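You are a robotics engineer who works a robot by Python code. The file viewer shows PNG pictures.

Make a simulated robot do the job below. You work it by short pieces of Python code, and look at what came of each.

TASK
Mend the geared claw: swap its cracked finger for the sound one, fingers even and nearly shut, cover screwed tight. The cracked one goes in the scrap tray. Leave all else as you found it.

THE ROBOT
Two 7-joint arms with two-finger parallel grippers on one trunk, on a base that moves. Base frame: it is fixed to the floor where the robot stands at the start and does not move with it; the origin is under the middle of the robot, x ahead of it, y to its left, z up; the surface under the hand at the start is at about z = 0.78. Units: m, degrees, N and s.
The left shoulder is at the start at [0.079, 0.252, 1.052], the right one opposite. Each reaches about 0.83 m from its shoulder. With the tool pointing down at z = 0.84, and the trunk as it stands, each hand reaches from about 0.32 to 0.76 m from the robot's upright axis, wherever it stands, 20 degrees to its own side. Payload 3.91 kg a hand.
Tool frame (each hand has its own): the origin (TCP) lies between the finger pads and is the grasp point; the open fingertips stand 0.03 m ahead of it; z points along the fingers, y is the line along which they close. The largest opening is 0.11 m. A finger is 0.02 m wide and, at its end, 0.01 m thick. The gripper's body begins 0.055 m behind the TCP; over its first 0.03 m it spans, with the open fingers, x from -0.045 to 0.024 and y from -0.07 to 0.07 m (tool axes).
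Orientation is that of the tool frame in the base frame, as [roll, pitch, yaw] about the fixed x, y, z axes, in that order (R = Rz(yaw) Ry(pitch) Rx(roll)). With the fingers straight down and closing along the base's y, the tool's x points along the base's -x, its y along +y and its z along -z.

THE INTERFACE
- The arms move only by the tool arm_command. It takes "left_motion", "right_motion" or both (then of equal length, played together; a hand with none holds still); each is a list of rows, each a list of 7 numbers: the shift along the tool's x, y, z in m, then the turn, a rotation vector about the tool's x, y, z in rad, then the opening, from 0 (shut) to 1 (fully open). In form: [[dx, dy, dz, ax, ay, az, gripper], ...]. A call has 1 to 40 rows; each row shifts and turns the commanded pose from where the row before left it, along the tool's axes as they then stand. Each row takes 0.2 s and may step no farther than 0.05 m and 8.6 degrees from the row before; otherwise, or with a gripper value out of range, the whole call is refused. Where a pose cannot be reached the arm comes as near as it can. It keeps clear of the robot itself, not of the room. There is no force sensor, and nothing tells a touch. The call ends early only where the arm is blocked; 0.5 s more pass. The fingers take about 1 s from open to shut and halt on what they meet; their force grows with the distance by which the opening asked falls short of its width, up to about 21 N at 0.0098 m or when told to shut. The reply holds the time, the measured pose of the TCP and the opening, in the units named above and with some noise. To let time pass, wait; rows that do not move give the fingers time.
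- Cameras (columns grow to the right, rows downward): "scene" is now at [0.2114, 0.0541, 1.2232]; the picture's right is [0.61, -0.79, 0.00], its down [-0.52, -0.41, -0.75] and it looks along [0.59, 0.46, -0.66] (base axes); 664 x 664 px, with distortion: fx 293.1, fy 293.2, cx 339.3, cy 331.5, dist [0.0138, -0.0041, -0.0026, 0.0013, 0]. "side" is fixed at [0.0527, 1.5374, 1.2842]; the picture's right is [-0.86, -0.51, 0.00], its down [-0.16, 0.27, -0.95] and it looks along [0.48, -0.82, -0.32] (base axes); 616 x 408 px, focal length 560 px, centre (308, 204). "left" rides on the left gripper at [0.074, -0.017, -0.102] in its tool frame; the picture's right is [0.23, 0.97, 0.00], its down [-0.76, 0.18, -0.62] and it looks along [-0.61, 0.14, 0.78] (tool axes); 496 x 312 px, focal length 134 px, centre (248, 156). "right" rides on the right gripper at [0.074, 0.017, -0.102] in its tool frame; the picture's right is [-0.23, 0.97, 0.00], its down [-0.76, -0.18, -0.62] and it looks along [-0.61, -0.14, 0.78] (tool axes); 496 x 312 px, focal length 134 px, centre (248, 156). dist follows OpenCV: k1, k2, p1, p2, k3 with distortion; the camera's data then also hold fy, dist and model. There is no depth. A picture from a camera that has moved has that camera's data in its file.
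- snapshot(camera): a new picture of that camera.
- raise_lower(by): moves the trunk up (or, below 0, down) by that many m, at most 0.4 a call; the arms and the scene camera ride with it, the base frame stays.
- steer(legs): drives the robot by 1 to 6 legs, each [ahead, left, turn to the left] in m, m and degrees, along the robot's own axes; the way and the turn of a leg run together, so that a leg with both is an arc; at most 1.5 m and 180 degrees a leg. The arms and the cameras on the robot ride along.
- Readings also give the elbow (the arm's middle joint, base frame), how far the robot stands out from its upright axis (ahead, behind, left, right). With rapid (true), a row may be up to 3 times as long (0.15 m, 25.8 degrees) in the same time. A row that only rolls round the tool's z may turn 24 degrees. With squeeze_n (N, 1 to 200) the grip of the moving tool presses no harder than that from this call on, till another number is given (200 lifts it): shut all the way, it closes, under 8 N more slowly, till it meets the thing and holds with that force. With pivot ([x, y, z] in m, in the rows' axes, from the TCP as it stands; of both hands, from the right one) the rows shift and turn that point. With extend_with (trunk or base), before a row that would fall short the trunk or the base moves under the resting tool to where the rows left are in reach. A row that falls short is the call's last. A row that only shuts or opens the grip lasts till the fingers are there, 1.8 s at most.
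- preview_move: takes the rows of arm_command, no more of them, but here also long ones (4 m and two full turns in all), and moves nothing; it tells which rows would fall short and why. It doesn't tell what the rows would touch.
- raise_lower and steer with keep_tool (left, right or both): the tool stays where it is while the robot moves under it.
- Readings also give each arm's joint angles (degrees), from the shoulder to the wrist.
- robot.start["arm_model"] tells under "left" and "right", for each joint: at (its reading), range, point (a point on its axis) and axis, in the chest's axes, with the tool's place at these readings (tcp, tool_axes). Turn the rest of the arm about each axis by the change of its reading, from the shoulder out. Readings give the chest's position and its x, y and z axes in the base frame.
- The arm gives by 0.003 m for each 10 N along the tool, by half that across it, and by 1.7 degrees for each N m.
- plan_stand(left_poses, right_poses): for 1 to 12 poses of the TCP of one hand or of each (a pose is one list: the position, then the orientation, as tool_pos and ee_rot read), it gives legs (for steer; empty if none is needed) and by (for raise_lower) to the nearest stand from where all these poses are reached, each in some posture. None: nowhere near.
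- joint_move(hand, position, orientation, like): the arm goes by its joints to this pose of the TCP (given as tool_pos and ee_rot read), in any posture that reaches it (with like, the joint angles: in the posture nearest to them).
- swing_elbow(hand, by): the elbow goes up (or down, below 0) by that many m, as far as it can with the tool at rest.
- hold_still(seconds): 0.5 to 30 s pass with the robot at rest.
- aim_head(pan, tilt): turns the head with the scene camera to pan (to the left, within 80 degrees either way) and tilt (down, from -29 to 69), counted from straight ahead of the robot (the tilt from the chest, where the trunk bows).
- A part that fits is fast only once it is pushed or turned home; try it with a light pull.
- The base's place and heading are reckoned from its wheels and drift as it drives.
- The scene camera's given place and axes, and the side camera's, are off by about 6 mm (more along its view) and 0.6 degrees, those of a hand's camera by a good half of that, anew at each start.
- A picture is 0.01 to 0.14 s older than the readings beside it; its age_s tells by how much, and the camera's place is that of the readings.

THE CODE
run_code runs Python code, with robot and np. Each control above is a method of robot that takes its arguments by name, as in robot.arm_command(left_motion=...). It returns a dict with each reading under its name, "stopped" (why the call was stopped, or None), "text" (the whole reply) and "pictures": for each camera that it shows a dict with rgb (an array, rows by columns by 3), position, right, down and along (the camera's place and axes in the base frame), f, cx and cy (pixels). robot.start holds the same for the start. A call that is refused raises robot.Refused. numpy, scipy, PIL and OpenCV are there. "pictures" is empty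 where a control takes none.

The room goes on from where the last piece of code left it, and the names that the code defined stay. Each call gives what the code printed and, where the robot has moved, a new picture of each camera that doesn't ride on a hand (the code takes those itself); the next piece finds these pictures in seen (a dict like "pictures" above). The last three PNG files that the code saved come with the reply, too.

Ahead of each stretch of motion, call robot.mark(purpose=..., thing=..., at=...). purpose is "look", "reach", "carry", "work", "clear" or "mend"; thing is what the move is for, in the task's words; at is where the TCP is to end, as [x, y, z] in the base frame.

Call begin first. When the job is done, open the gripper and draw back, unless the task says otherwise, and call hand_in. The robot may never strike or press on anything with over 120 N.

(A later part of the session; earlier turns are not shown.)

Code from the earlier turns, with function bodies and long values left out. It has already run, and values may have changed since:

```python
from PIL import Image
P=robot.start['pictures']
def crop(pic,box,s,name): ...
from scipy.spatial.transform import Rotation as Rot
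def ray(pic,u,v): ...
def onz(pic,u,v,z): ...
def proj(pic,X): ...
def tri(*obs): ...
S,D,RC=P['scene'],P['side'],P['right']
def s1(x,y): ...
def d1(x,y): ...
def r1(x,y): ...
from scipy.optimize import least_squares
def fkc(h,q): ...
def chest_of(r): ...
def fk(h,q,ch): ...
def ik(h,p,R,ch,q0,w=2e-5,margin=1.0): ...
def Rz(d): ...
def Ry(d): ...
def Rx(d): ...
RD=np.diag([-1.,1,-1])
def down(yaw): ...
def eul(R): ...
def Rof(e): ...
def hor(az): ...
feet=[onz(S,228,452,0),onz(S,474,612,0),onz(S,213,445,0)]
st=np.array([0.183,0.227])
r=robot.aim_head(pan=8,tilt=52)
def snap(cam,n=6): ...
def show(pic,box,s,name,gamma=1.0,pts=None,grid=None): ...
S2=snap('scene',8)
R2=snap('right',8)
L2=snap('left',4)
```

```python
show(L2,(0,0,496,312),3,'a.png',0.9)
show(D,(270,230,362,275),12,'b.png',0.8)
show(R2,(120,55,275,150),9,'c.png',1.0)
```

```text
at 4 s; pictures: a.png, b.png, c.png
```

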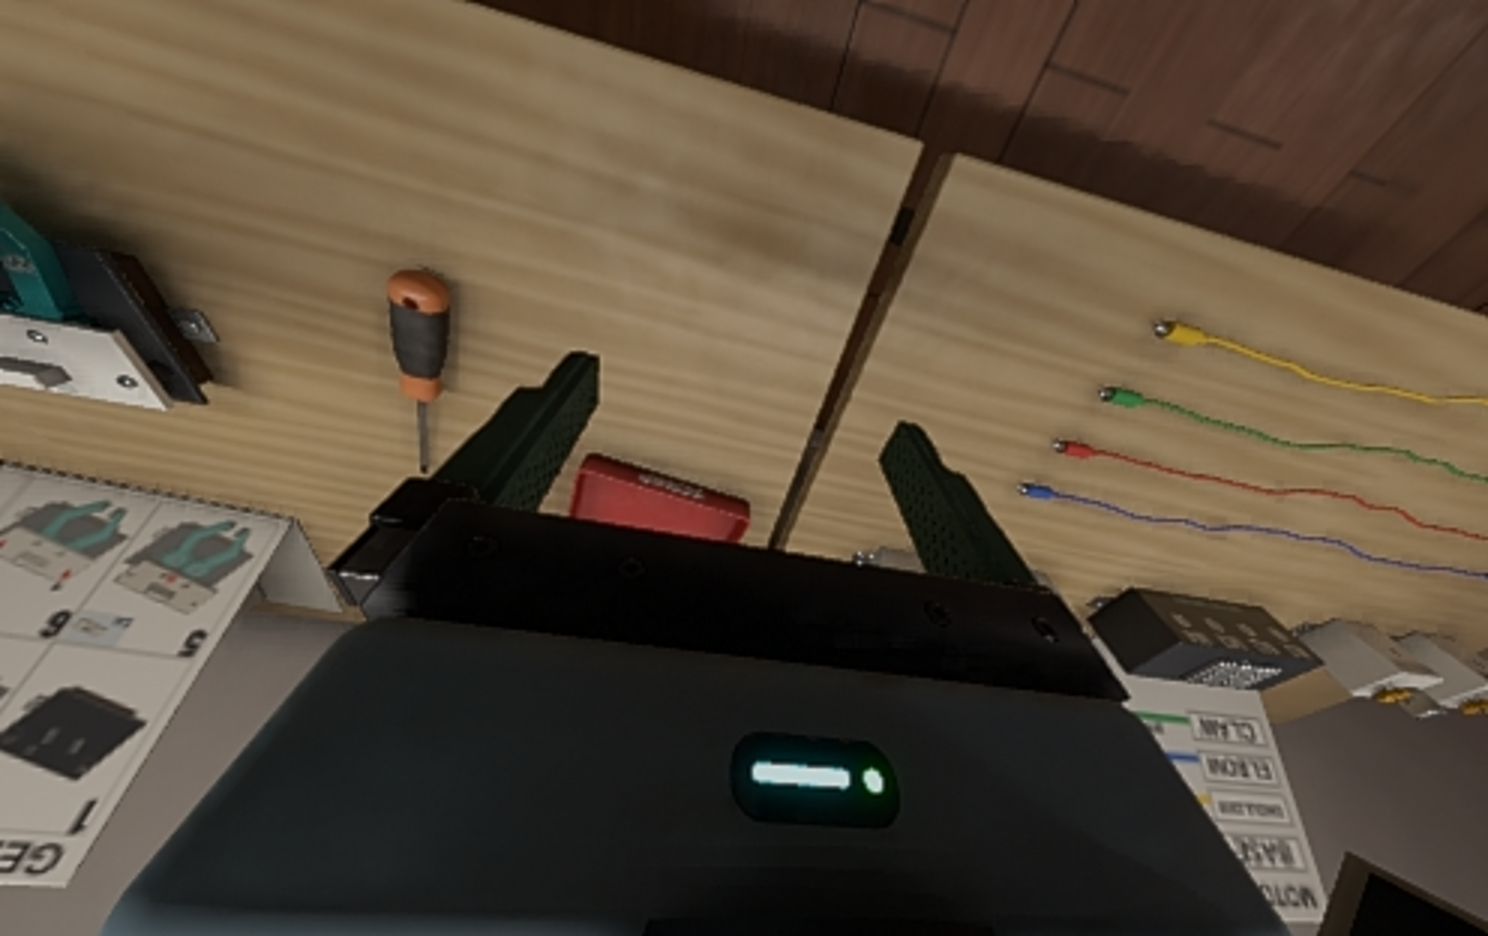

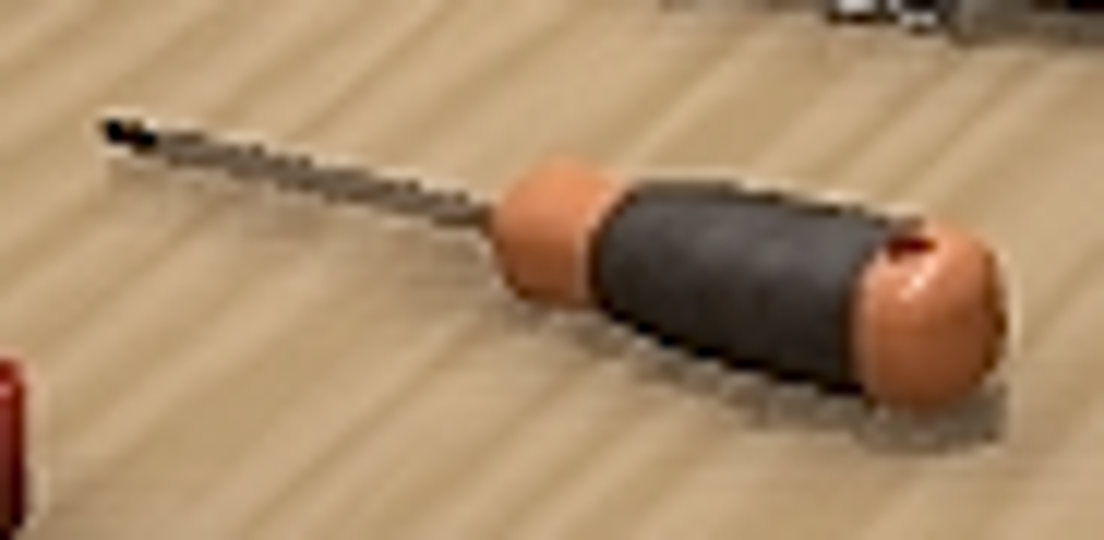

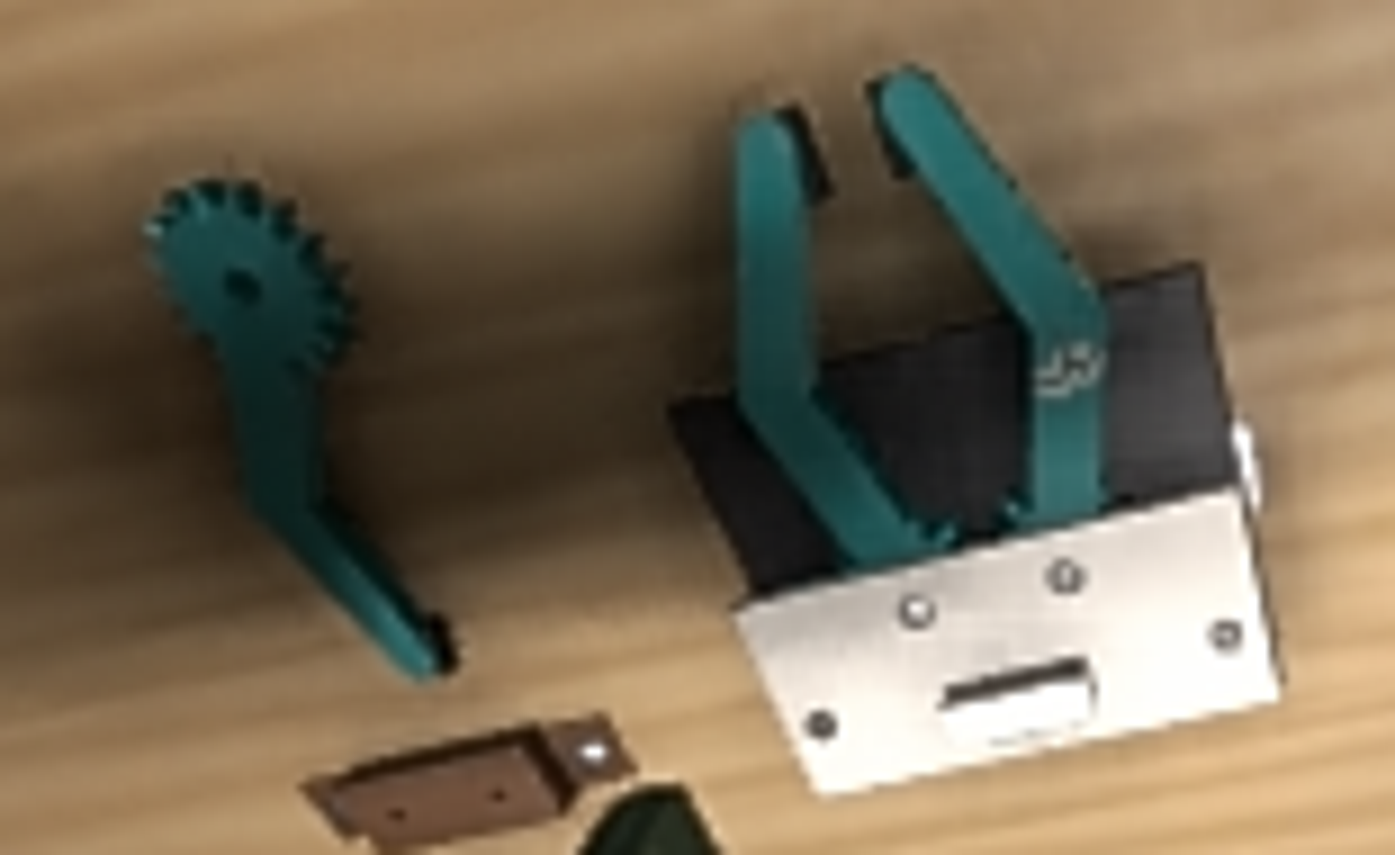

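```python
def show(pic,box,s,name,gamma=1.0,pts=None,lines=None,gain=1.0):
    from PIL import ImageDraw
    a=(255*(np.clip(pic.get('img',pic['rgb'])*gain,0,255)/255.)**gamma).astype(np.uint8)
    box=tuple(int(b) for b in box)
    im=Image.fromarray(a).crop(box);im=im.resize((im.width*s,im.height*s),Image.BICUBIC)
    d=ImageDraw.Draw(im)
    if pts is not None:
        for u,v in pts:
            x=(u-box[0])*s;y=(v-box[1])*s
            d.line([x-5,y,x+5,y],fill=(255,0,0));d.line([x,y-5,x,y+5],fill=(255,0,0))
    if lines is not None:
        for L in lines: d.line([((u-box[0])*s,(v-box[1])*s) for u,v in L],fill=(255,0,0))
    if name: im.save(name)
    return im
V={};OBS=[]
def view(n,pic,cam,stand=1): V[n]=dict(pic=pic,cam=cam,stand=stand)
def obs(vn,box,s,sig=0.3,**pts):
    for k,(x,y) in pts.items():
        OBS[:]=[o for o in OBS if not(o[0]==vn and o[1]==k)]
        OBS.append((vn,k,box[0]+x/s,box[1]+y/s,sig))
view('S0',S,'scene',0);view('R0',RC,'right',0);view('D0',D,'side',2)
view('S2',S2,'scene');view('R2',R2,'right');view('L2',L2,'left')
obs('S0',(300,270),5,sL=(236,152),sR=(463,229),pL=(281,207),pR=(364,236),cFL=(181,192),cBL=(242,127),hub=(588,597),h1=(745,370),h2=(834,398),b1=(675,371),b2=(893,445))
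obs('S0',(215,230),8,0.4,tip=(833,426),hole=(352,585))
obs('D0',(315,180),9,0.4,sL=(193,255),sR=(322,141),pL=(319,236),pR=(364,192),cFL=(303,297),cBL=(106,265),cFR=(452,153),hub=(828,220))
obs('D0',(270,230),12,0.4,tip=(100,128),hole=(908,244))
obs('R0',(0,0),2,0.5,hub=(563,277),tip=(814,316))
obs('S2',(295,320),8,0.2,sL=(187,170),sR=(750,232),pL=(350,295),pR=(555,318),cBL=(160,87),cBR=(805,155),cFL=(107,320),cFR=(799,398),bFL=(58,583),bFR=(783,672))
obs('S2',(425,340),8,0.2,h1=(300,175),h2=(479,195),b1=(146,191),b2=(597,240),hub=(282,883))
obs('S2',(165,295),9,0.3,tip=(840,131),hole=(180,793))
obs('R2',(120,55),9,0.2,sL=(1226,634),sR=(821,724),pL=(1065,576),pR=(916,610),cFL=(1234,487),cFR=(733,611),cBL=(1281,697),cBR=(819,797),bFL=(1198,263),bFR=(667,405),hub=(243,286),h1=(498,795),h2=(397,814),b1=(593,751))
obs('R2',(290,0),8,0.4,hole=(470,424))
obs('L2',(0,0),3,0.4,sL=(127,381),pL=(37,336),tip=(424,473),hole=(410,303),cBL=(167,409))
CAL={c:np.zeros(6) for c in('scene','left','right','side')};PT={};JIT={};DR=np.zeros(3)
def adj(pic,c6,j6=None,dr=None):
    p=dict(pic);R=np.c_[pic['right'],pic['down'],pic['along']];U,_,Vt=np.linalg.svd(R);R=U@Vt
    o=np.array(pic['position'])+R@c6[:3];R=R@Rot.from_rotvec(c6[3:]).as_matrix()
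    if j6 is not None: o=o+j6[:3];R=Rot.from_rotvec(j6[3:]).as_matrix()@R
    if dr is not None:
        Q=Rot.from_rotvec([0,0,dr[2]]).as_matrix();o=Q@o+[dr[0],dr[1],0];R=Q@R
    p['position']=o;p['right'],p['down'],p['along']=R.T;return p
def pj(pic,X):
    X=np.atleast_2d(X)-pic['position'];z=X@pic['along'];x=X@pic['right']/z;y=X@pic['down']/z
    if pic.get('dist') is not None:
        k1,k2,p1,p2,k3=pic['dist'];r2=x*x+y*y;k=1+k1*r2+k2*r2*r2
        x,y=x*k+2*p1*x*y+p2*(r2+2*x*x),y*k+p1*(r2+2*y*y)+2*p2*x*y
    return np.c_[pic['f']*x+pic['cx'],pic.get('fy',pic['f'])*y+pic['cy']]
PRI={'scene':[.004,.004,.006,.008,.008,.008],'side':[.008,.008,.01,.008,.008,.008],'left':[.002,.002,.003,.005,.005,.005],'right':[.002,.002,.003,.005,.005,.005]}
EXTRA=[]
def bundle(verbose=True):
    global DR
    cams=list(CAL);vs=list(V);names=sorted({o[1] for o in OBS if sum(1 for q in OBS if q[1]==o[1])>1})
    for n in names:
        if n not in PT: PT[n]=tri(*[(V[o[0]]['pic'],o[2],o[3]) for o in OBS if o[1]==n])[0]
    x0=np.r_[np.concatenate([CAL[c] for c in cams]),DR,np.concatenate([JIT.get(v,np.zeros(6)) for v in vs]),np.concatenate([PT[n] for n in names])]
    byv={v:[o for o in OBS if o[0]==v and o[1] in names] for v in vs}
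    def unpack(x):
        return {c:x[6*i:6*i+6] for i,c in enumerate(cams)},x[24:27],{v:x[27+6*i:33+6*i] for i,v in enumerate(vs)},{n:x[27+6*len(vs)+3*i:30+6*len(vs)+3*i] for i,n in enumerate(names)}
    def f(x,rep=False):
        c,dr,j,pt=unpack(x);res=[]
        for v in vs:
            O=byv[v]
            if O:
                p=adj(V[v]['pic'],c[V[v]['cam']],j[v],dr if V[v]['stand']!=1 else None)
                X=np.array([pt[o[1]] if not o[1].startswith('@') else V[v]['T'][o[1][1]][0]+V[v]['T'][o[1][1]][1]@pt[o[1]] for o in O])
                e=pj(p,X)-np.array([o[2:4] for o in O])
                if rep: print(v,'rms',np.sqrt((e**2).mean()).round(2),[(o[1],q.round(1).tolist()) for o,q in zip(O,e) if np.abs(q).max()>0.6])
                res.append((e/np.array([o[4] for o in O])[:,None]).ravel())
            res.append(j[v]/np.array([.0003]*3+[.0012]*3))
        for k in cams: res.append(c[k]/PRI[k])
        res.append(dr/[.01,.01,.01])
        for g in EXTRA: res.append(np.atleast_1d(g(pt)))
        return np.concatenate(res)
    s=least_squares(f,x0,x_scale=0.001,loss='soft_l1',f_scale=2.0)
    c,DR,j,pt=unpack(s.x);CAL.update(c);JIT.update(j);PT.update(pt)
    if verbose:
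        f(s.x,True);cov=np.linalg.inv(s.jac.T@s.jac);sd=unpack(np.sqrt(np.diag(cov)))
        for k in cams: print(k,(CAL[k][:3]*1e3).round(1),np.degrees(CAL[k][3:]).round(2))
        print('drift',DR)
        for n in names: print(n,PT[n],(sd[3][n]*1e3).round(1))
def cv(n): return adj(V[n]['pic'],CAL[V[n]['cam']],JIT.get(n),DR if V[n]['stand']!=1 else None)
def cal(pic,cam): return adj(pic,CAL[cam],None,DR if cam=='side' else None)
EXTRA.append(lambda p:np.array([p['sL'][2]-p['sR'][2],p['pL'][2]-p['pR'][2],p['cFL'][2]-p['cBL'][2],p['cFR'][2]-p['cBR'][2],p['cFL'][2]-p['cFR'][2],p['h1'][2]-p['h2'][2],p['b1'][2]-p['b2'][2],p['bFL'][2]-p['bFR'][2]])/.0002)
bundle()
a=robot.snapshot(camera='scene')['pictures']['scene']['rgb'].astype(float);print(np.std(a-S2['img']))
```

```text
S0 rms 0.2 []
R0 rms 0.4 [('hub', [0.7, -0.3])]
D0 rms 0.2 []
S2 rms 0.08 []
R2 rms 0.13 []
L2 rms 0.16 []
scene [ 0.4 -2.8 -4.7] [-0.01 -0.15 -0.23]
left [-0.2  0.1 -1.7] [ 0.01 -0.08 -0.01]
right [ 0.4 -1.5  1.3] [ 0.3   0.   -0.07]
side [-2.4 -0.7 -3.1] [-0.13  0.05 -0.02]
drift [ 0.0003  0.0031 -0.0009]
b1 [0.7043 0.1746 0.7832] [2.9 2.4 3.1]
b2 [0.7174 0.0836 0.7833] [3.  2.9 3.1]
bFL [0.5771 0.3808 0.8106] [2.1 1.7 3. ]
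bFR [0.5957 0.2475 0.8106] [2.3 2.1 3. ]
cBL [0.6797 0.3937 0.8308] [2.4 1.7 2.7]
cBR [0.6982 0.2623 0.8308] [2.6 2.1 2.7]
cFL [0.6227 0.3853 0.8308] [2.2 1.7 2.7]
cFR [0.6413 0.2548 0.8308] [2.3 2.1 2.7]
h1 [0.7077 0.1474 0.7969] [2.9 2.6 3. ]
h2 [0.7125 0.1118 0.7969] [2.9 2.7 3. ]
hole [0.5435 0.5581 0.8123] [2.  1.7 2.6]
hub [0.5621 0.146  0.7922] [2.3 2.5 3. ]
pL [0.6402 0.3418 0.8317] [2.3 1.8 2.7]
pR [0.6456 0.3024 0.8317] [2.3 1.9 2.7]
sL [0.6591 0.381  0.8334] [2.3 1.7 2.7]
sR [0.6744 0.2699 0.8334] [2.5 2.  2.7]
tip [0.7323 0.5319 0.7857] [2.7 1.8 2.9]
0.8114523049705571
at 4 s; pictures: none, as the robot has not moved
```

```python
def o_(vn,box,s,x,y): return (cv(vn),box[0]+x/s,box[1]+y/s)
bulb=tri(o_('S2',(165,295),9,220,845),o_('R2',(290,0),8,432,405),o_('D0',(270,230),12,922,318),o_('L2',(0,0),3,418,294))
col=tri(o_('S2',(165,295),9,517,505),o_('R2',(290,0),8,288,768),o_('D0',(270,230),12,555,233),o_('L2',(0,0),3,421,387))
print(bulb,col)
tip0=PT['tip'].copy()
ax=(tip0-bulb[0]);print(np.linalg.norm(ax));ax/=np.linalg.norm(ax);print(ax,np.degrees(np.arctan2(ax[1],ax[0])),np.degrees(np.arcsin(ax[2])))
print('collar off axis',np.cross(col[0]-tip0,ax),(col[0]-tip0)@ax)
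def prof(vn,box,s,pts):
    for x,y in pts:
        o,d=ray(*o_(vn,box,s,x,y));n=np.cross(d,ax);n/=np.linalg.norm(n)
        t=np.linalg.lstsq(np.c_[d,-ax,n],tip0-o,rcond=None)[0]
        print('  s %.4f r %.4f'%(t[1],t[2]))
print('side');prof('D0',(270,230),12,[(560,158),(555,310),(690,180),(680,345),(790,192),(770,372),(940,225),(920,412),(1008,325),(490,218)])
print('S2');prof('S2',(165,295),9,[(455,462),(585,535),(410,525),(522,600),(320,595),(470,690),(160,770),(325,880),(118,820),(300,912)])
print('R2');prof('R2',(290,0),8,[(233,770),(343,770),(262,710),(357,718),(280,610),(425,612),(340,435),(495,448),(520,385),(450,343),(268,808)])
```

```text
(array([0.5412, 0.5558, 0.7984]), [0.0004, 0.0013, 0.0006, 0.0012]) (array([0.6222, 0.5458, 0.7932]), [0.0007, 0.0008, 0.0004, 0.0016])
0.1929532322743505
[ 0.9901 -0.1236 -0.0662] -7.118271025392547 -3.795410978054246
collar off axis [ 0.      0.0001 -0.0002] -0.11119923396056282
side
  s -0.1086 r -0.0134
  s -0.1150 r 0.0141
  s -0.1381 r -0.0145
  s -0.1438 r 0.0151
  s -0.1600 r -0.0163
  s -0.1641 r 0.0161
  s -0.1926 r -0.0162
  s -0.1969 r 0.0169
  s -0.2106 r -0.0015
  s -0.0959 r 0.0003
S2
  s -0.1122 r 0.0134
  s -0.1084 r -0.0137
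  s -0.1273 r 0.0118
  s -0.1262 r -0.0125
  s -0.1478 r 0.0153
  s -0.1459 r -0.0158
  s -0.1882 r 0.0154
  s -0.1878 r -0.0177
  s -0.1987 r 0.0150
  s -0.1945 r -0.0179
R2
  s -0.1091 r -0.0137
  s -0.1141 r 0.0138
  s -0.1257 r -0.0119
  s -0.1274 r 0.0119
  s -0.1500 r -0.0164
  s -0.1535 r 0.0168
  s -0.1876 r -0.0170
  s -0.1872 r 0.0165
  s -0.1987 r 0.0159
  s -0.2054 r -0.0013
  s -0.1005 r -0.0009
at 4 s; pictures: none, as the robot has not moved
```

```python
ST=robot.hold_still if False else None
last=r
CH=chest_of(last);HD=7.4;BASE=np.array([0.187,0.2381,0])
def rel(x,y,z): return BASE+Rz(HD)@np.array([x,y,z])
sd_ax=ax.copy();sd_yaw=np.degrees(np.arctan2(ax[1],ax[0]))
gp=tip0-0.136*ax;print(gp)
pL_grasp=np.array([gp[0],gp[1],0.8135]);RL_grasp=down(sd_yaw)
aL=RL_grasp.T@ax;tipL=RL_grasp.T@(tip0-pL_grasp);print(aL,tipL)
qL0=np.array(last['left_joint angles']);qR0=np.array(last['right_joint angles'])
qpre,e=ik('left',pL_grasp+[0,0,.085],RL_grasp,CH,np.array([112,45,-72,112,88,-100,45.]));print(qpre,e,fk('left',qpre,CH)[2][3])
for t in np.linspace(0,1,6):
    p,R,pts=fk('left',qL0+(qpre-qL0)*t,CH);print(p,eul(R).round(0),pts[3])
def track(h,q,poses):
    out=[]
    for p,R in poses:
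        q,e=ik(h,p,R,CH,q);out.append((q,e))
    return out
def interp(p0,R0,p1,R1,n):
    rv=Rot.from_matrix(R0.T@R1).as_rotvec()
    return [(p0+(p1-p0)*t,R0@Rot.from_rotvec(rv*t).as_matrix()) for t in np.linspace(0,1,n+1)[1:]]
for az in(45,60,75):
  for tilt in(40,55):
    for pos in[(0.45,0.12,1.0)]:
      RLh=Rz(HD+az)@Ry(tilt)@RD;pLh=rel(*pos)
      o=track('left',qpre,interp(pL_grasp+[0,0,.085],RL_grasp,pLh,RLh,8))
      a=RLh@aL;tip=pLh+RLh@tipL;x=RLh[:,1]*(-1 if (RLh[:,1]@Rz(HD)[:,0])>0 else 1)
      RRh=np.c_[x,np.cross(a,x),a];pRh=tip-0.186*a
      o2=track('right',qR0,interp(np.array(last['right_tool_pos']),Rof(last['right_ee_rot']),pRh,RRh,6))
      print(az,tilt,'L',o[-1][0].round(0),round(o[-1][1],4),fk('left',o[-1][0],CH)[2][3],'R',o2[-1][0].round(0),round(o2[-1][1],4),fk('right',o2[-1][0],CH)[2][3])
```

```text
[0.5976 0.5488 0.7947]
[-0.9978  0.      0.0662] [-0.1357 -0.      0.0278]
[ 112.3608   55.9979  -70.5061  120.0371   90.2804 -102.2402   48.5935] 1.752178613915098e-06 [0.4037 0.7799 1.0233]
[0.4615 0.7659 0.9843] [-180.    0. -173.] [0.1908 0.8268 1.0389]
[0.472  0.7527 0.9413] [-174.   -1. -168.] [0.1949 0.8233 0.9989]
[0.5039 0.7114 0.9061] [-168.   -1. -169.] [0.2285 0.8175 0.9631]
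[0.5444 0.6501 0.89  ] [-166.   -2. -175.] [0.2855 0.8087 0.9492]
[0.5775 0.5877 0.8907] [-170.   -1.  178.] [0.3505 0.7961 0.9688]
[0.5976 0.5488 0.8985] [180.  -0. 173.] [0.4037 0.7799 1.0233]
45 40 L [119.  38. -68.  97. 128. -97. 112.] 0.0 [0.483  0.7144 1.0433] R [112.   7. -62. 123.  53. -96. 147.] 0.0 [0.625  0.0246 1.0053]
45 55 L [115.  39. -68.  92. 139. -95. 107.] 0.0 [0.4776 0.7189 1.023 ] R [ 120.    3.  -62.  110.   69. -101.  144.] 0.0 [0.6253 0.0485 1.049 ]
60 40 L [118.  43. -67. 103. 125. -88. 125.] 0.0 [0.4625 0.7358 1.0401] R [108.  11. -57. 121.  61. -88. 127.] 0.0 [ 0.6223 -0.0027  0.9824]
60 55 L [112.  46. -66. 101. 135. -83. 117.] 0.0 [0.4494 0.7459 1.0185] R [117.   6. -59. 109.  74. -97. 126.] 0.0 [0.6273 0.03   1.0342]
75 40 L [117.  48. -66. 110. 120. -80. 139.] 0.0 [0.4425 0.7536 1.0391] R [105.  13. -52. 115.  72. -83. 106.] 0.0 [ 0.6185 -0.0147  0.967 ]
75 55 L [111.  52. -65. 110. 130. -70. 130.] 0.0 [0.4207 0.7682 1.0179] R [115.   7. -56. 105.  80. -94. 107.] 0.0 [0.6272 0.0217 1.0226]
at 4 s; pictures: none, as the robot has not moved
```

```python
CMD={};GR={'left':1.0,'right':1.0};LOG=[]
def pose(r,h): return np.array(r[h+'_tool_pos'],float),Rof(r[h+'_ee_rot'])
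for h in('left','right'): CMD[h]=pose(last,h)
def rep(r,hs=('left','right')):
    for h in hs:
        p,R=pose(r,h);c=CMD[h]
        print(h,'t',r['time'],'p',p,'rot',r[h+'_ee_rot'],'w',r[h+'_gripper_width'],'err mm',((p-c[0])*1e3).round(1),'deg',np.degrees(Rot.from_matrix(R@c[1].T).as_rotvec()).round(2),'q',r[h+'_joint angles'],'elb',r[h+'_elbow'])
    if r['stopped']: print('STOPPED',r['stopped'],r['text'])
def ease(n,mode):
    t=np.arange(1,n+1)/n
    if mode=='both': return 0.5*t+0.5*(1-np.cos(np.pi*t))/2
    if mode=='in': return 0.5*t+0.5*(1-np.cos(np.pi*t/2))
    if mode=='out': return 0.5*t+0.5*np.sin(np.pi*t/2)
    return t
def seg(a,b,n=None,mode='both',v=0.035,w=6.3):
    p0,R0,g0=a;p1,R1,g1=b;rv=Rot.from_matrix(R0.T@R1).as_rotvec()
    if n is None: n=max(1,int(np.ceil(np.linalg.norm(p1-p0)/v)),int(np.ceil(np.degrees(np.linalg.norm(rv))/w)))
    return [(p0+(p1-p0)*t,R0@Rot.from_rotvec(rv*t).as_matrix(),g0+(g1-g0)*t) for t in ease(n,mode)]
def cur(h): return (CMD[h][0].copy(),CMD[h][1].copy(),GR[h])
def torows(h,path):
    p,R=CMD[h];rows=[]
    for p1,R1,g in path:
        rows.append([float(x) for x in np.r_[R.T@(p1-p),Rot.from_matrix(R.T@R1).as_rotvec(),np.clip(g,0,1)]]);p,R=p1,R1
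    return rows
def run(left=None,right=None,quiet=False,**kw):
    global last
    ps={h:list(p) for h,p in(('left',left),('right',right)) if p}
    n=max(len(p) for p in ps.values())
    for p in ps.values(): p+= [p[-1]]*(n-len(p))
    for i in range(0,n,40):
        r=robot.arm_command(**{h+'_motion':torows(h,p[i:i+40]) for h,p in ps.items()},**kw)
        for h,p in ps.items(): e=p[i:i+40][-1];CMD[h]=(e[0].copy(),e[1].copy());GR[h]=e[2]
        last=r;LOG.append(r['text'])
        if r['stopped']: rep(r,list(ps));raise RuntimeError('stopped')
    if not quiet: rep(r,list(ps))
    return r
def preview(left=None,right=None):
    r=robot.preview_move(**{h+'_motion':torows(h,p) for h,p in(('left',left),('right',right)) if p});print(r['text']);return r
pre=pL_grasp+[0,0,.085]
robot.mark(purpose='reach',thing='screwdriver',at=pL_grasp.tolist())
last=robot.joint_move(hand='left',position=pre.tolist(),orientation=eul(RL_grasp).tolist(),like=qpre.tolist())
CMD['left']=(pre,RL_grasp);print(last['text']);rep(last)
L3=snap('left');show(L3,(0,0,496,312),3,'a.png',0.8,pts=pj(cal(L3,'left'),[tip0-s*ax for s in(0,.05,.102,.136,.207)]))
```

```text
time: 9.4
left_tool_pos: [0.5956, 0.5488, 0.8987]
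left_ee_rot: [-179.9, 0.1, 172.7]
left_gripper_width: 0.11
left_joint angles: [109.6, 55.6, -67.5, 120.3, 89.4, -103.6, 48.5]
left_elbow: [0.4043, 0.7798, 1.0178]
right_tool_pos: [0.5986, 0.3663, 1.0206]
right_ee_rot: [-180.0, -0.1, -172.7]
right_gripper_width: 0.1098
right_joint angles: [125.2, -3.8, -64.8, 87.9, 91.6, -115.1, 92.6]
right_elbow: [0.6169, 0.0869, 1.0792]
trunk travel left (down, up): [-0.314, 0.2]
robot x, y, heading: [0.187, 0.2381, 7.4]
stands out: [0.498, 0.313, 0.584, 0.313]
chest position: [0.2467, 0.2437, 1.0638]
chest axes: [[0.8336, 0.1077, -0.5418], [-0.1281, 0.9918, 0.0], [0.5373, 0.0695, 0.8405]]
head pan, tilt: [8.0, 52.0]
left t 9.4 p [0.5956 0.5488 0.8987] rot [-179.9, 0.1, 172.7] w 0.11 err mm [-2.   0.   0.2] deg [-0.11 -0.09 -0.18] q [109.6, 55.6, -67.5, 120.3, 89.4, -103.6, 48.5] elb [0.4043, 0.7798, 1.0178]
right t 9.4 p [0.5986 0.3663 1.0206] rot [-180.0, -0.1, -172.7] w 0.1098 err mm [ 0.  -0.1  0.1] deg [0. 0. 0.] q [125.2, -3.8, -64.8, 87.9, 91.6, -115.1, 92.6] elb [0.6169, 0.0869, 1.0792]
at 9 s; pictures: scene, side, a.png
```

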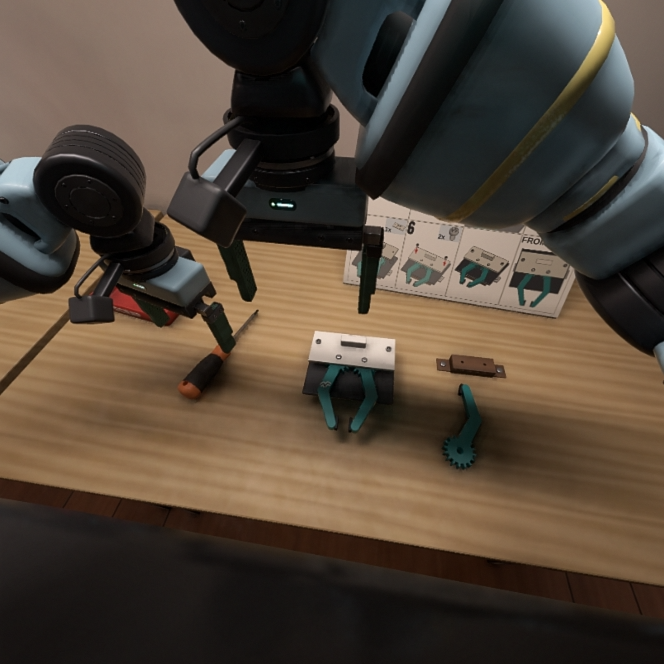

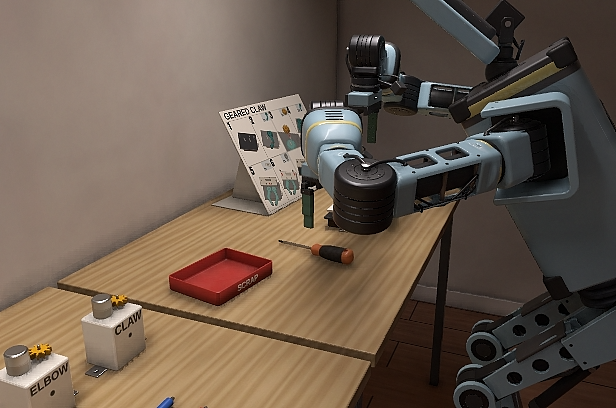

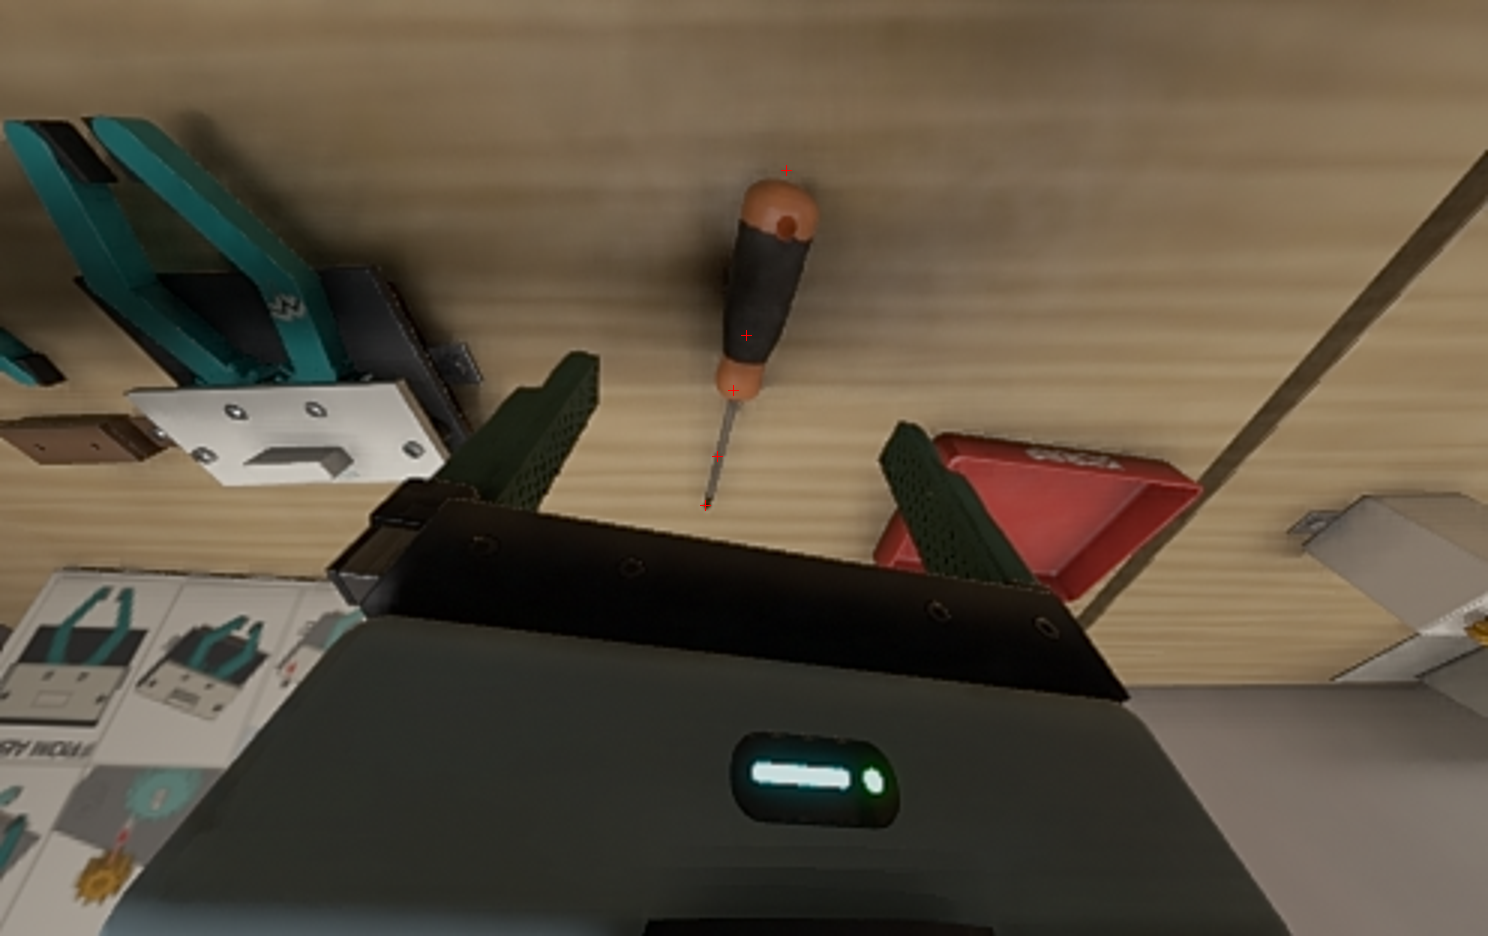

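```python
show(L3,(0,110,165,175),9,'a.png',0.8)
show(L3,(215,50,295,180),8,'b.png',0.8)
S3=snap('scene');
def TT(r): return {'l':pose(r,'left'),'r':pose(r,'right')}
view('L3',L3,'left');V['L3']['T']=TT(last)
show(S3,(190,230,400,365),6,'c.png',0.6)
```

```text
at 9 s; pictures: a.png, b.png, c.png
```

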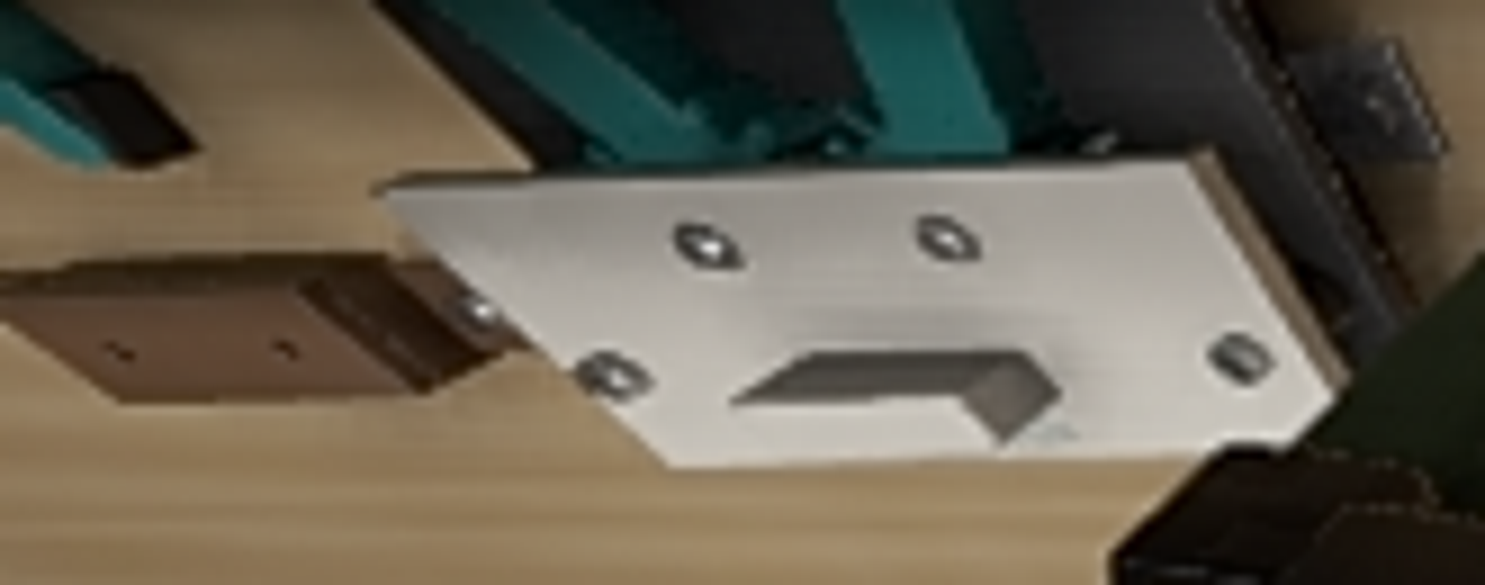

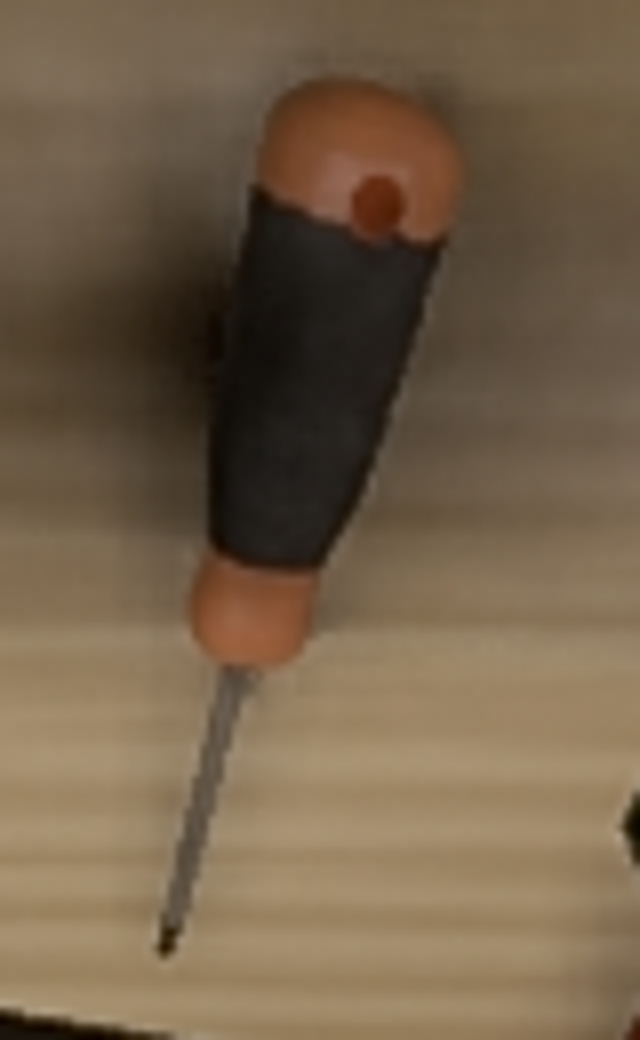

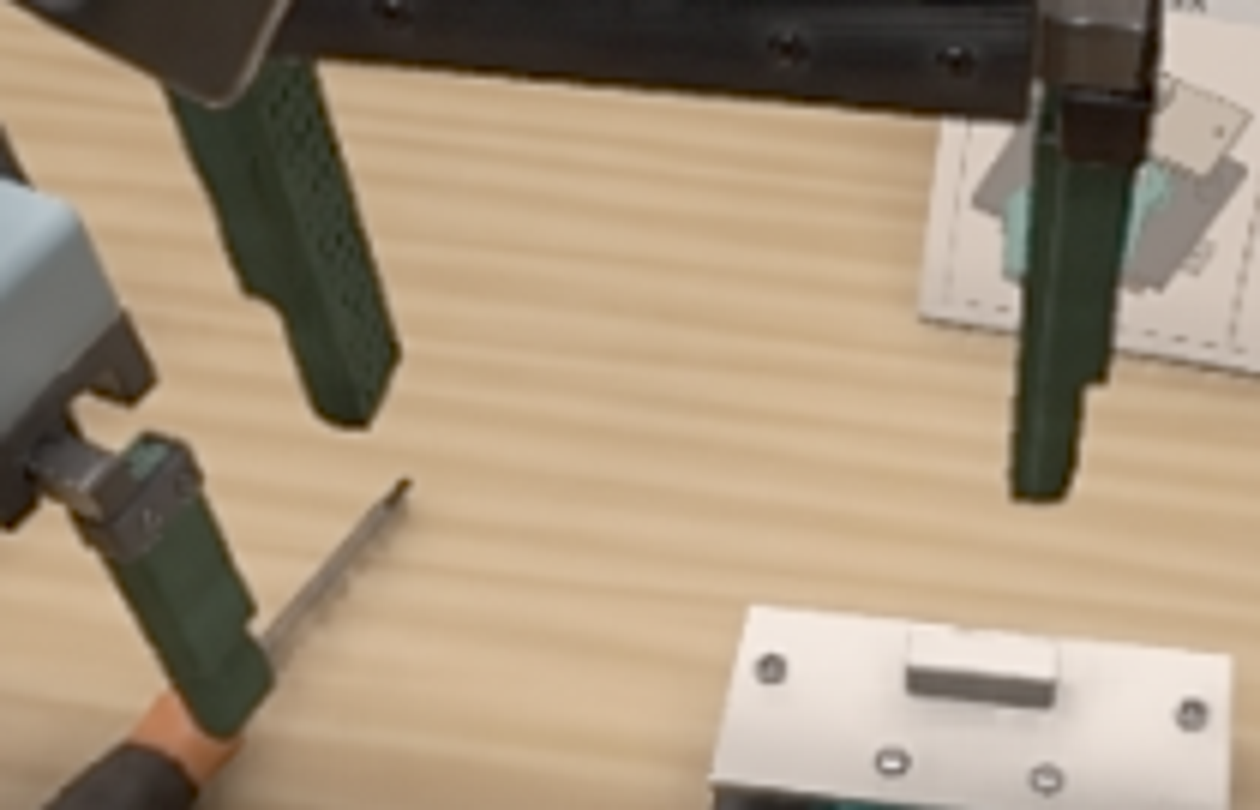

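```python
obs('L3',(0,110),9,0.25,sL=(1240,358),sR=(613,376),pL=(947,239),pR=(706,246),cFL=(1188,163),cFR=(380,194),cBR=(670,468),h1=(286,349),h2=(121,352))
obs('L3',(215,50),8,0.3,tip=(163,958),hole=(377,205))
view('S3',S3,'scene');V['S3']['T']=TT(last)
for v in('S2','R2','L2'): V[v]['T']=TT(r)
obs('S3',(190,230),6,0.25,sL=(770,668),sR=(1191,714),pL=(892,762),pR=(1046,779),cBL=(750,605),cBR=(1233,656),tip=(410,480))
obs('S3',(190,230),6,0.4,**{'@rPf':(368,429),'@rPb':(401,355),'@rMf':(1010,498)})
obs('R2',(140,60),5,0.4,**{'@rMf':(278,411),'@rMb':(314,473),'@rPf':(788,303),'@rPb':(790,382)})
obs('R0',(0,0),2,0.7,**{'@rMb':(405,310)});V['R0']['T']=TT(robot.start)
OBS[:]=[o for o in OBS if not(o[0]=='R0' and o[1].startswith('@'))]
OBS.append(('R2','@rMb',140+314/5,60+473/5,0.6))
for v in('L2','L3'): obs(v,(0,0),3,0.6,**{'@lMf':(599,354),'@lMb':(598,398),'@lPf':(899,422),'@lPb':(879,460)})
for h in'lr':
    for s_,sy in(('P',1),('M',-1)):
        for f_,sx in(('f',1),('b',-1)): PT['@'+h+s_+f_]=np.array([sx*.01,sy*.055,.03])
def fing(p):
    o=[]
    ref=np.abs(p['@rPf'])
    for k in p:
        if k[0]=='@' and k[2] in'PM' and len(k)==4:
            sg=np.array([1 if k[3]=='f' else -1,1 if k[2]=='P' else -1,1])
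            o+=list((p[k]*sg-ref)/.0001)
    return np.r_[o,(ref-[.01,.055,.03])/[.001,.0005,.001]]
EXTRA.append(fing)
bundle()
bulb=tri(o_('S2',(165,295),9,220,845),o_('R2',(290,0),8,432,405),o_('D0',(270,230),12,922,318),o_('L2',(0,0),3,418,294),o_('L3',(215,50),8,360,170))
col=tri(o_('S2',(165,295),9,517,505),o_('R2',(290,0),8,288,768),o_('D0',(270,230),12,555,233),o_('L2',(0,0),3,421,387),o_('L3',(215,50),8,253,610))
tip0=PT['tip'].copy();ax=(tip0-bulb[0]);print(bulb,col,np.linalg.norm(ax));ax/=np.linalg.norm(ax);print(ax,np.degrees(np.arctan2(ax[1],ax[0])),np.degrees(np.arcsin(ax[2])))
prof('L3',(215,50),8,[(190,605),(315,622),(212,550),(323,568),(210,440),(378,470),(230,300),(415,345),(253,187),(446,243),(260,140),(468,180),(370,78)])
```

```text
S0 rms 0.2 []
R0 rms 0.48 [('hub', [0.8, -0.4])]
D0 rms 0.21 [('cFR', [-0.6, 0.1])]
S2 rms 0.09 []
R2 rms 0.14 []
L2 rms 0.64 [('@lMf', [0.3, 1.5]), ('@lMb', [0.5, 2.1])]
L3 rms 0.44 [('@lMf', [-0.8, -0.7]), ('@lPf', [0.2, -1.4]), ('@lPb', [-0.1, -1.4])]
S3 rms 0.06 []
scene [-0.5 -3.6 -2.3] [-0.16 -0.17 -0.22]
left [-1.2 -0.4 -0.6] [ 0.36 -0.04 -0.15]
right [ 1.2 -2.3  2.9] [ 0.33  0.03 -0.11]
side [-0.4 -1.2  0.3] [-0.2   0.01 -0.13]
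drift [ 0.0012  0.0035 -0.0007]
@lMb [-0.0091 -0.0558  0.0296] [0.2 0.4 0.9]
@lMf [ 0.0092 -0.0558  0.0296] [0.2 0.4 0.9]
@lPb [-0.0092  0.0558  0.0296] [0.2 0.4 0.9]
@lPf [0.0091 0.0558 0.0296] [0.2 0.4 0.9]
@rMb [-0.0091 -0.0558  0.0296] [0.2 0.4 0.9]
@rMf [ 0.0091 -0.0558  0.0296] [0.2 0.3 0.9]
@rPb [-0.0091  0.0558  0.0296] [0.2 0.3 0.9]
@rPf [0.0091 0.0558 0.0296] [0.2 0.3 0.9]
b1 [0.7041 0.1763 0.7827] [1.3 1.  1.7]
b2 [0.7172 0.0856 0.7828] [1.5 1.4 1.7]
bFL [0.5772 0.3816 0.8103] [0.8 0.5 1.6]
bFR [0.5958 0.2489 0.8103] [0.9 0.7 1.6]
cBL [0.6794 0.3945 0.8302] [0.9 0.4 1.3]
cBR [0.6978 0.2635 0.8304] [1.  0.7 1.3]
cFL [0.6226 0.3862 0.8302] [0.7 0.4 1.3]
cFR [0.6415 0.2563 0.8302] [0.9 0.6 1.3]
h1 [0.7076 0.1491 0.7962] [1.2 1.1 1.5]
h2 [0.7123 0.1137 0.7962] [1.3 1.2 1.5]
hole [0.5434 0.5579 0.812 ] [0.7 0.4 1.3]
hub [0.5624 0.1477 0.7919] [1.  1.  1.6]
pL [0.64   0.3428 0.8314] [0.8 0.4 1.3]
pR [0.6454 0.3035 0.8314] [0.8 0.5 1.3]
sL [0.6588 0.3818 0.8328] [0.8 0.4 1.3]
sR [0.6742 0.2713 0.8328] [0.9 0.6 1.3]
tip [0.7316 0.532  0.7848] [1.1 0.6 1.5]
(array([0.541 , 0.5557, 0.7982]), [0.0006, 0.0009, 0.0007, 0.0011, 0.0006]) (array([0.6216, 0.546 , 0.7926]), [0.0006, 0.0005, 0.0003, 0.0015, 0.0008]) 0.19255478112861002
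[ 0.99   -0.1231 -0.0696] -7.086738209709843 -3.9938757149506396
  s -0.1098 r -0.0126
  s -0.1136 r 0.0137
  s -0.1231 r -0.0105
  s -0.1257 r 0.0121
  s -0.1449 r -0.0151
  s -0.1480 r 0.0169
  s -0.1696 r -0.0164
  s -0.1707 r 0.0166
  s -0.1869 r -0.0162
  s -0.1870 r 0.0165
  s -0.1934 r -0.0166
  s -0.1962 r 0.0169
  s -0.2050 r -0.0020
at 9 s; pictures: none, as the robot has not moved
```

```python
q=robot.snapshot(camera='left');print(q['text'],q['taken'])
def camT(pic):
    R=np.c_[pic['right'],pic['down'],pic['along']];U,_,Vt=np.linalg.svd(R);return np.array(pic['position']),U@Vt
for h,pic,rr in(('left',P['left'],robot.start),('left',L2,r),('left',L3,last),('left',q['pictures']['left'],last),('right',P['right'],robot.start),('right',R2,r),('right',robot.snapshot(camera='right')['pictures']['right'],last)):
    p,R=pose(rr,h);o,C=camT(pic);print(h,R.T@(o-p),Rot.from_matrix(R.T@C).as_euler('xyz',degrees=True))
print(L3['sd'])
```

```text
taken 
left [ 0.0734 -0.0177 -0.1   ] [-38.5275  -0.1708  77.0128]
left [ 0.0743 -0.0192 -0.1009] [-38.4985   0.0293  76.9132]
left [ 0.071  -0.0174 -0.1012] [-38.5413  -0.0256  76.8323]
left [ 0.071  -0.0174 -0.1012] [-38.5413  -0.0256  76.8323]
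right [ 0.0749  0.0181 -0.1017] [-38.5022  -0.0752 103.1814]
right [ 0.0749  0.0183 -0.1015] [-38.6668   0.0522 103.1195]
right [ 0.0748  0.0184 -0.1015] [-38.6691   0.0449 103.1231]
[0. 0. 0.]
at 9 s; pictures: none, as the robot has not moved
```

```python
MNT={'left':(np.array([.0737,-.0172,-.1015]),Rof([-38.53,0,76.86])),'right':(np.array([.0737,.0172,-.1015]),Rof([-38.53,0,103.14]))}
def tcp_cam(h,pic=None):
    if pic is None: pic=robot.snapshot(camera=h)['pictures'][h]
    o,C=camT(pic);R=C@MNT[h][1].T;return o-R@MNT[h][0],R
for h,pic,rr in(('left',P['left'],robot.start),('left',L2,r),('left',L3,last),('right',P['right'],robot.start),('right',R2,r)):
    p,R=tcp_cam(h,pic);f_=fk(h,rr[h+'_joint angles'],chest_of(rr));print(h,p,eul(R).round(2),'read',rr[h+'_tool_pos'],rr[h+'_ee_rot'],'fk',f_[0],eul(f_[1]).round(2))
print('cmd',CMD['left'][0],eul(CMD['left'][1]))
def TC(): return {'l':tcp_cam('left'),'r':tcp_cam('right')}
for v in('S2','R2','L2'): V[v]['T']={'l':tcp_cam('left',L2),'r':tcp_cam('right',R2)}
for v in('S3','L3'): V[v]['T']=TC()
bundle()
```

```text
left [0.3419 0.4903 0.9841] [-179.93    0.04  179.95] read [0.3415, 0.4913, 0.9856] [179.9, 0.0, -179.9] fk [0.342  0.491  0.9851] [179.98   0.02 179.99]
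left [0.463  0.7648 0.9847] [ 179.98   -0.04 -172.55] read [0.4634, 0.7669, 0.9853] [180.0, 0.0, -172.5] fk [0.4615 0.7659 0.9843] [-179.95    0.02 -172.59]
left [0.5983 0.5483 0.8984] [-179.88    0.12  172.73] read [0.5956, 0.5488, 0.8987] [-179.9, 0.1, 172.7] fk [0.5968 0.5488 0.8983] [-179.89    0.01  172.69]
right [0.4251 0.0761 1.0206] [-179.93   -0.04  179.96] read [0.4264, 0.0754, 1.0204] [180.0, 0.0, -180.0] fk [0.425  0.0762 1.0206] [-180.      0.01 -179.97]
right [0.5976 0.3675 1.0207] [ 179.98    0.05 -172.68] read [0.5986, 0.3664, 1.0205] [-180.0, -0.1, -172.7] fk [0.5973 0.3649 1.0201] [-180.      0.01 -172.61]
cmd [0.5976 0.5488 0.8985] [180.       0.     172.8817]
S0 rms 0.21 []
R0 rms 0.59 [('hub', [1.1, -0.4])]
D0 rms 0.22 [('cFR', [-0.7, 0.1])]
S2 rms 0.1 []
R2 rms 0.14 []
L2 rms 0.4 [('@lMb', [0.1, 1.0]), ('@lPf', [0.0, -0.6]), ('@lPb', [-0.2, -0.8])]
L3 rms 0.37 [('@lMf', [-0.1, 0.9]), ('@lMb', [0.0, 1.6])]
S3 rms 0.08 []
scene [-3.9 -2.8 -0.4] [ 0.04  0.17 -0.3 ]
left [-2.1 -0.5  0.6] [ 0.25 -0.1  -0.21]
right [ 2.5 -3.9  3.4] [-0.06 -0.05 -0.11]
side [ 0.4 -2.3  4.7] [-0.19 -0.02 -0.05]
drift [ 0.0013  0.0041 -0.0006]
@lMb [-0.009  -0.0553  0.0292] [0.2 0.3 1. ]
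@lMf [ 0.0091 -0.0553  0.0292] [0.2 0.3 1. ]
@lPb [-0.0091  0.0553  0.0292] [0.2 0.3 1. ]
@lPf [0.0091 0.0553 0.0292] [0.2 0.3 1. ]
@rMb [-0.0091 -0.0553  0.0292] [0.2 0.3 1. ]
@rMf [ 0.009  -0.0553  0.0292] [0.2 0.3 1. ]
@rPb [-0.0091  0.0553  0.0292] [0.2 0.3 1. ]
@rPf [0.0091 0.0553 0.0292] [0.2 0.3 1. ]
b1 [0.7047 0.1774 0.784 ] [1.3 1.  1.7]
b2 [0.7179 0.0867 0.784 ] [1.5 1.4 1.7]
bFL [0.578  0.3822 0.8112] [0.8 0.5 1.7]
bFR [0.5966 0.2502 0.8112] [0.9 0.7 1.7]
cBL [0.6797 0.395  0.8313] [0.8 0.4 1.3]
cBR [0.6981 0.2646 0.8315] [1.  0.7 1.3]
cFL [0.6232 0.3868 0.8312] [0.7 0.4 1.3]
cFR [0.642  0.2576 0.8313] [0.8 0.6 1.3]
h1 [0.7082 0.1503 0.7973] [1.2 1.1 1.5]
h2 [0.7129 0.1149 0.7973] [1.3 1.2 1.5]
hole [0.5447 0.5572 0.8127] [0.7 0.4 1.4]
hub [0.5634 0.1493 0.7925] [1.  1.  1.6]
pL [0.6405 0.3436 0.8324] [0.8 0.4 1.3]
pR [0.6459 0.3045 0.8325] [0.8 0.5 1.3]
sL [0.6591 0.3823 0.8339] [0.8 0.4 1.3]
sR [0.6746 0.2724 0.8339] [0.9 0.6 1.3]
tip [0.7322 0.5314 0.7858] [1.1 0.6 1.6]
at 9 s; pictures: none, as the robot has not moved
```

```python
pL_grasp=np.array([0.5978,0.5488,0.8140])
robot.mark(purpose='reach',thing='screwdriver',at=pL_grasp.tolist())
path=seg(cur('left'),(pL_grasp,RL_grasp,0.5),n=5,mode='both')
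run(left=path)
print(tcp_cam('left')[0])
L4=snap('left');S4=snap('scene')
run(left=[(pL_grasp,RL_grasp,0.0)])
print(tcp_cam('left')[0])
L5=snap('left');S5=snap('scene')
show(L4,(180,20,340,200),5,'a.png',0.7);show(L5,(180,20,340,200),5,'b.png',0.7);show(S5,(150,280,290,420),6,'c.png',0.7)
```

```text
left t 10.7 p [0.5959 0.5488 0.8141] rot [179.9, -0.1, 172.8] w 0.0554 err mm [-1.9  0.   0.1] deg [ 0.11  0.09 -0.08] q [100.0, 56.1, -71.7, 119.9, 78.8, -95.5, 46.7] elb [0.3905, 0.7785, 0.9794]
[0.597 0.549 0.814]
left t 11.2 p [0.5958 0.5486 0.8141] rot [179.9, -0.1, 172.8] w 0.031 err mm [-2.  -0.2  0.1] deg [ 0.11  0.09 -0.08] q [100.0, 56.1, -71.7, 120.0, 78.8, -95.5, 46.8] elb [0.3905, 0.7785, 0.9794]
[0.5969 0.5488 0.8139]
at 11 s; pictures: scene, side, a.png, b.png, c.png
```

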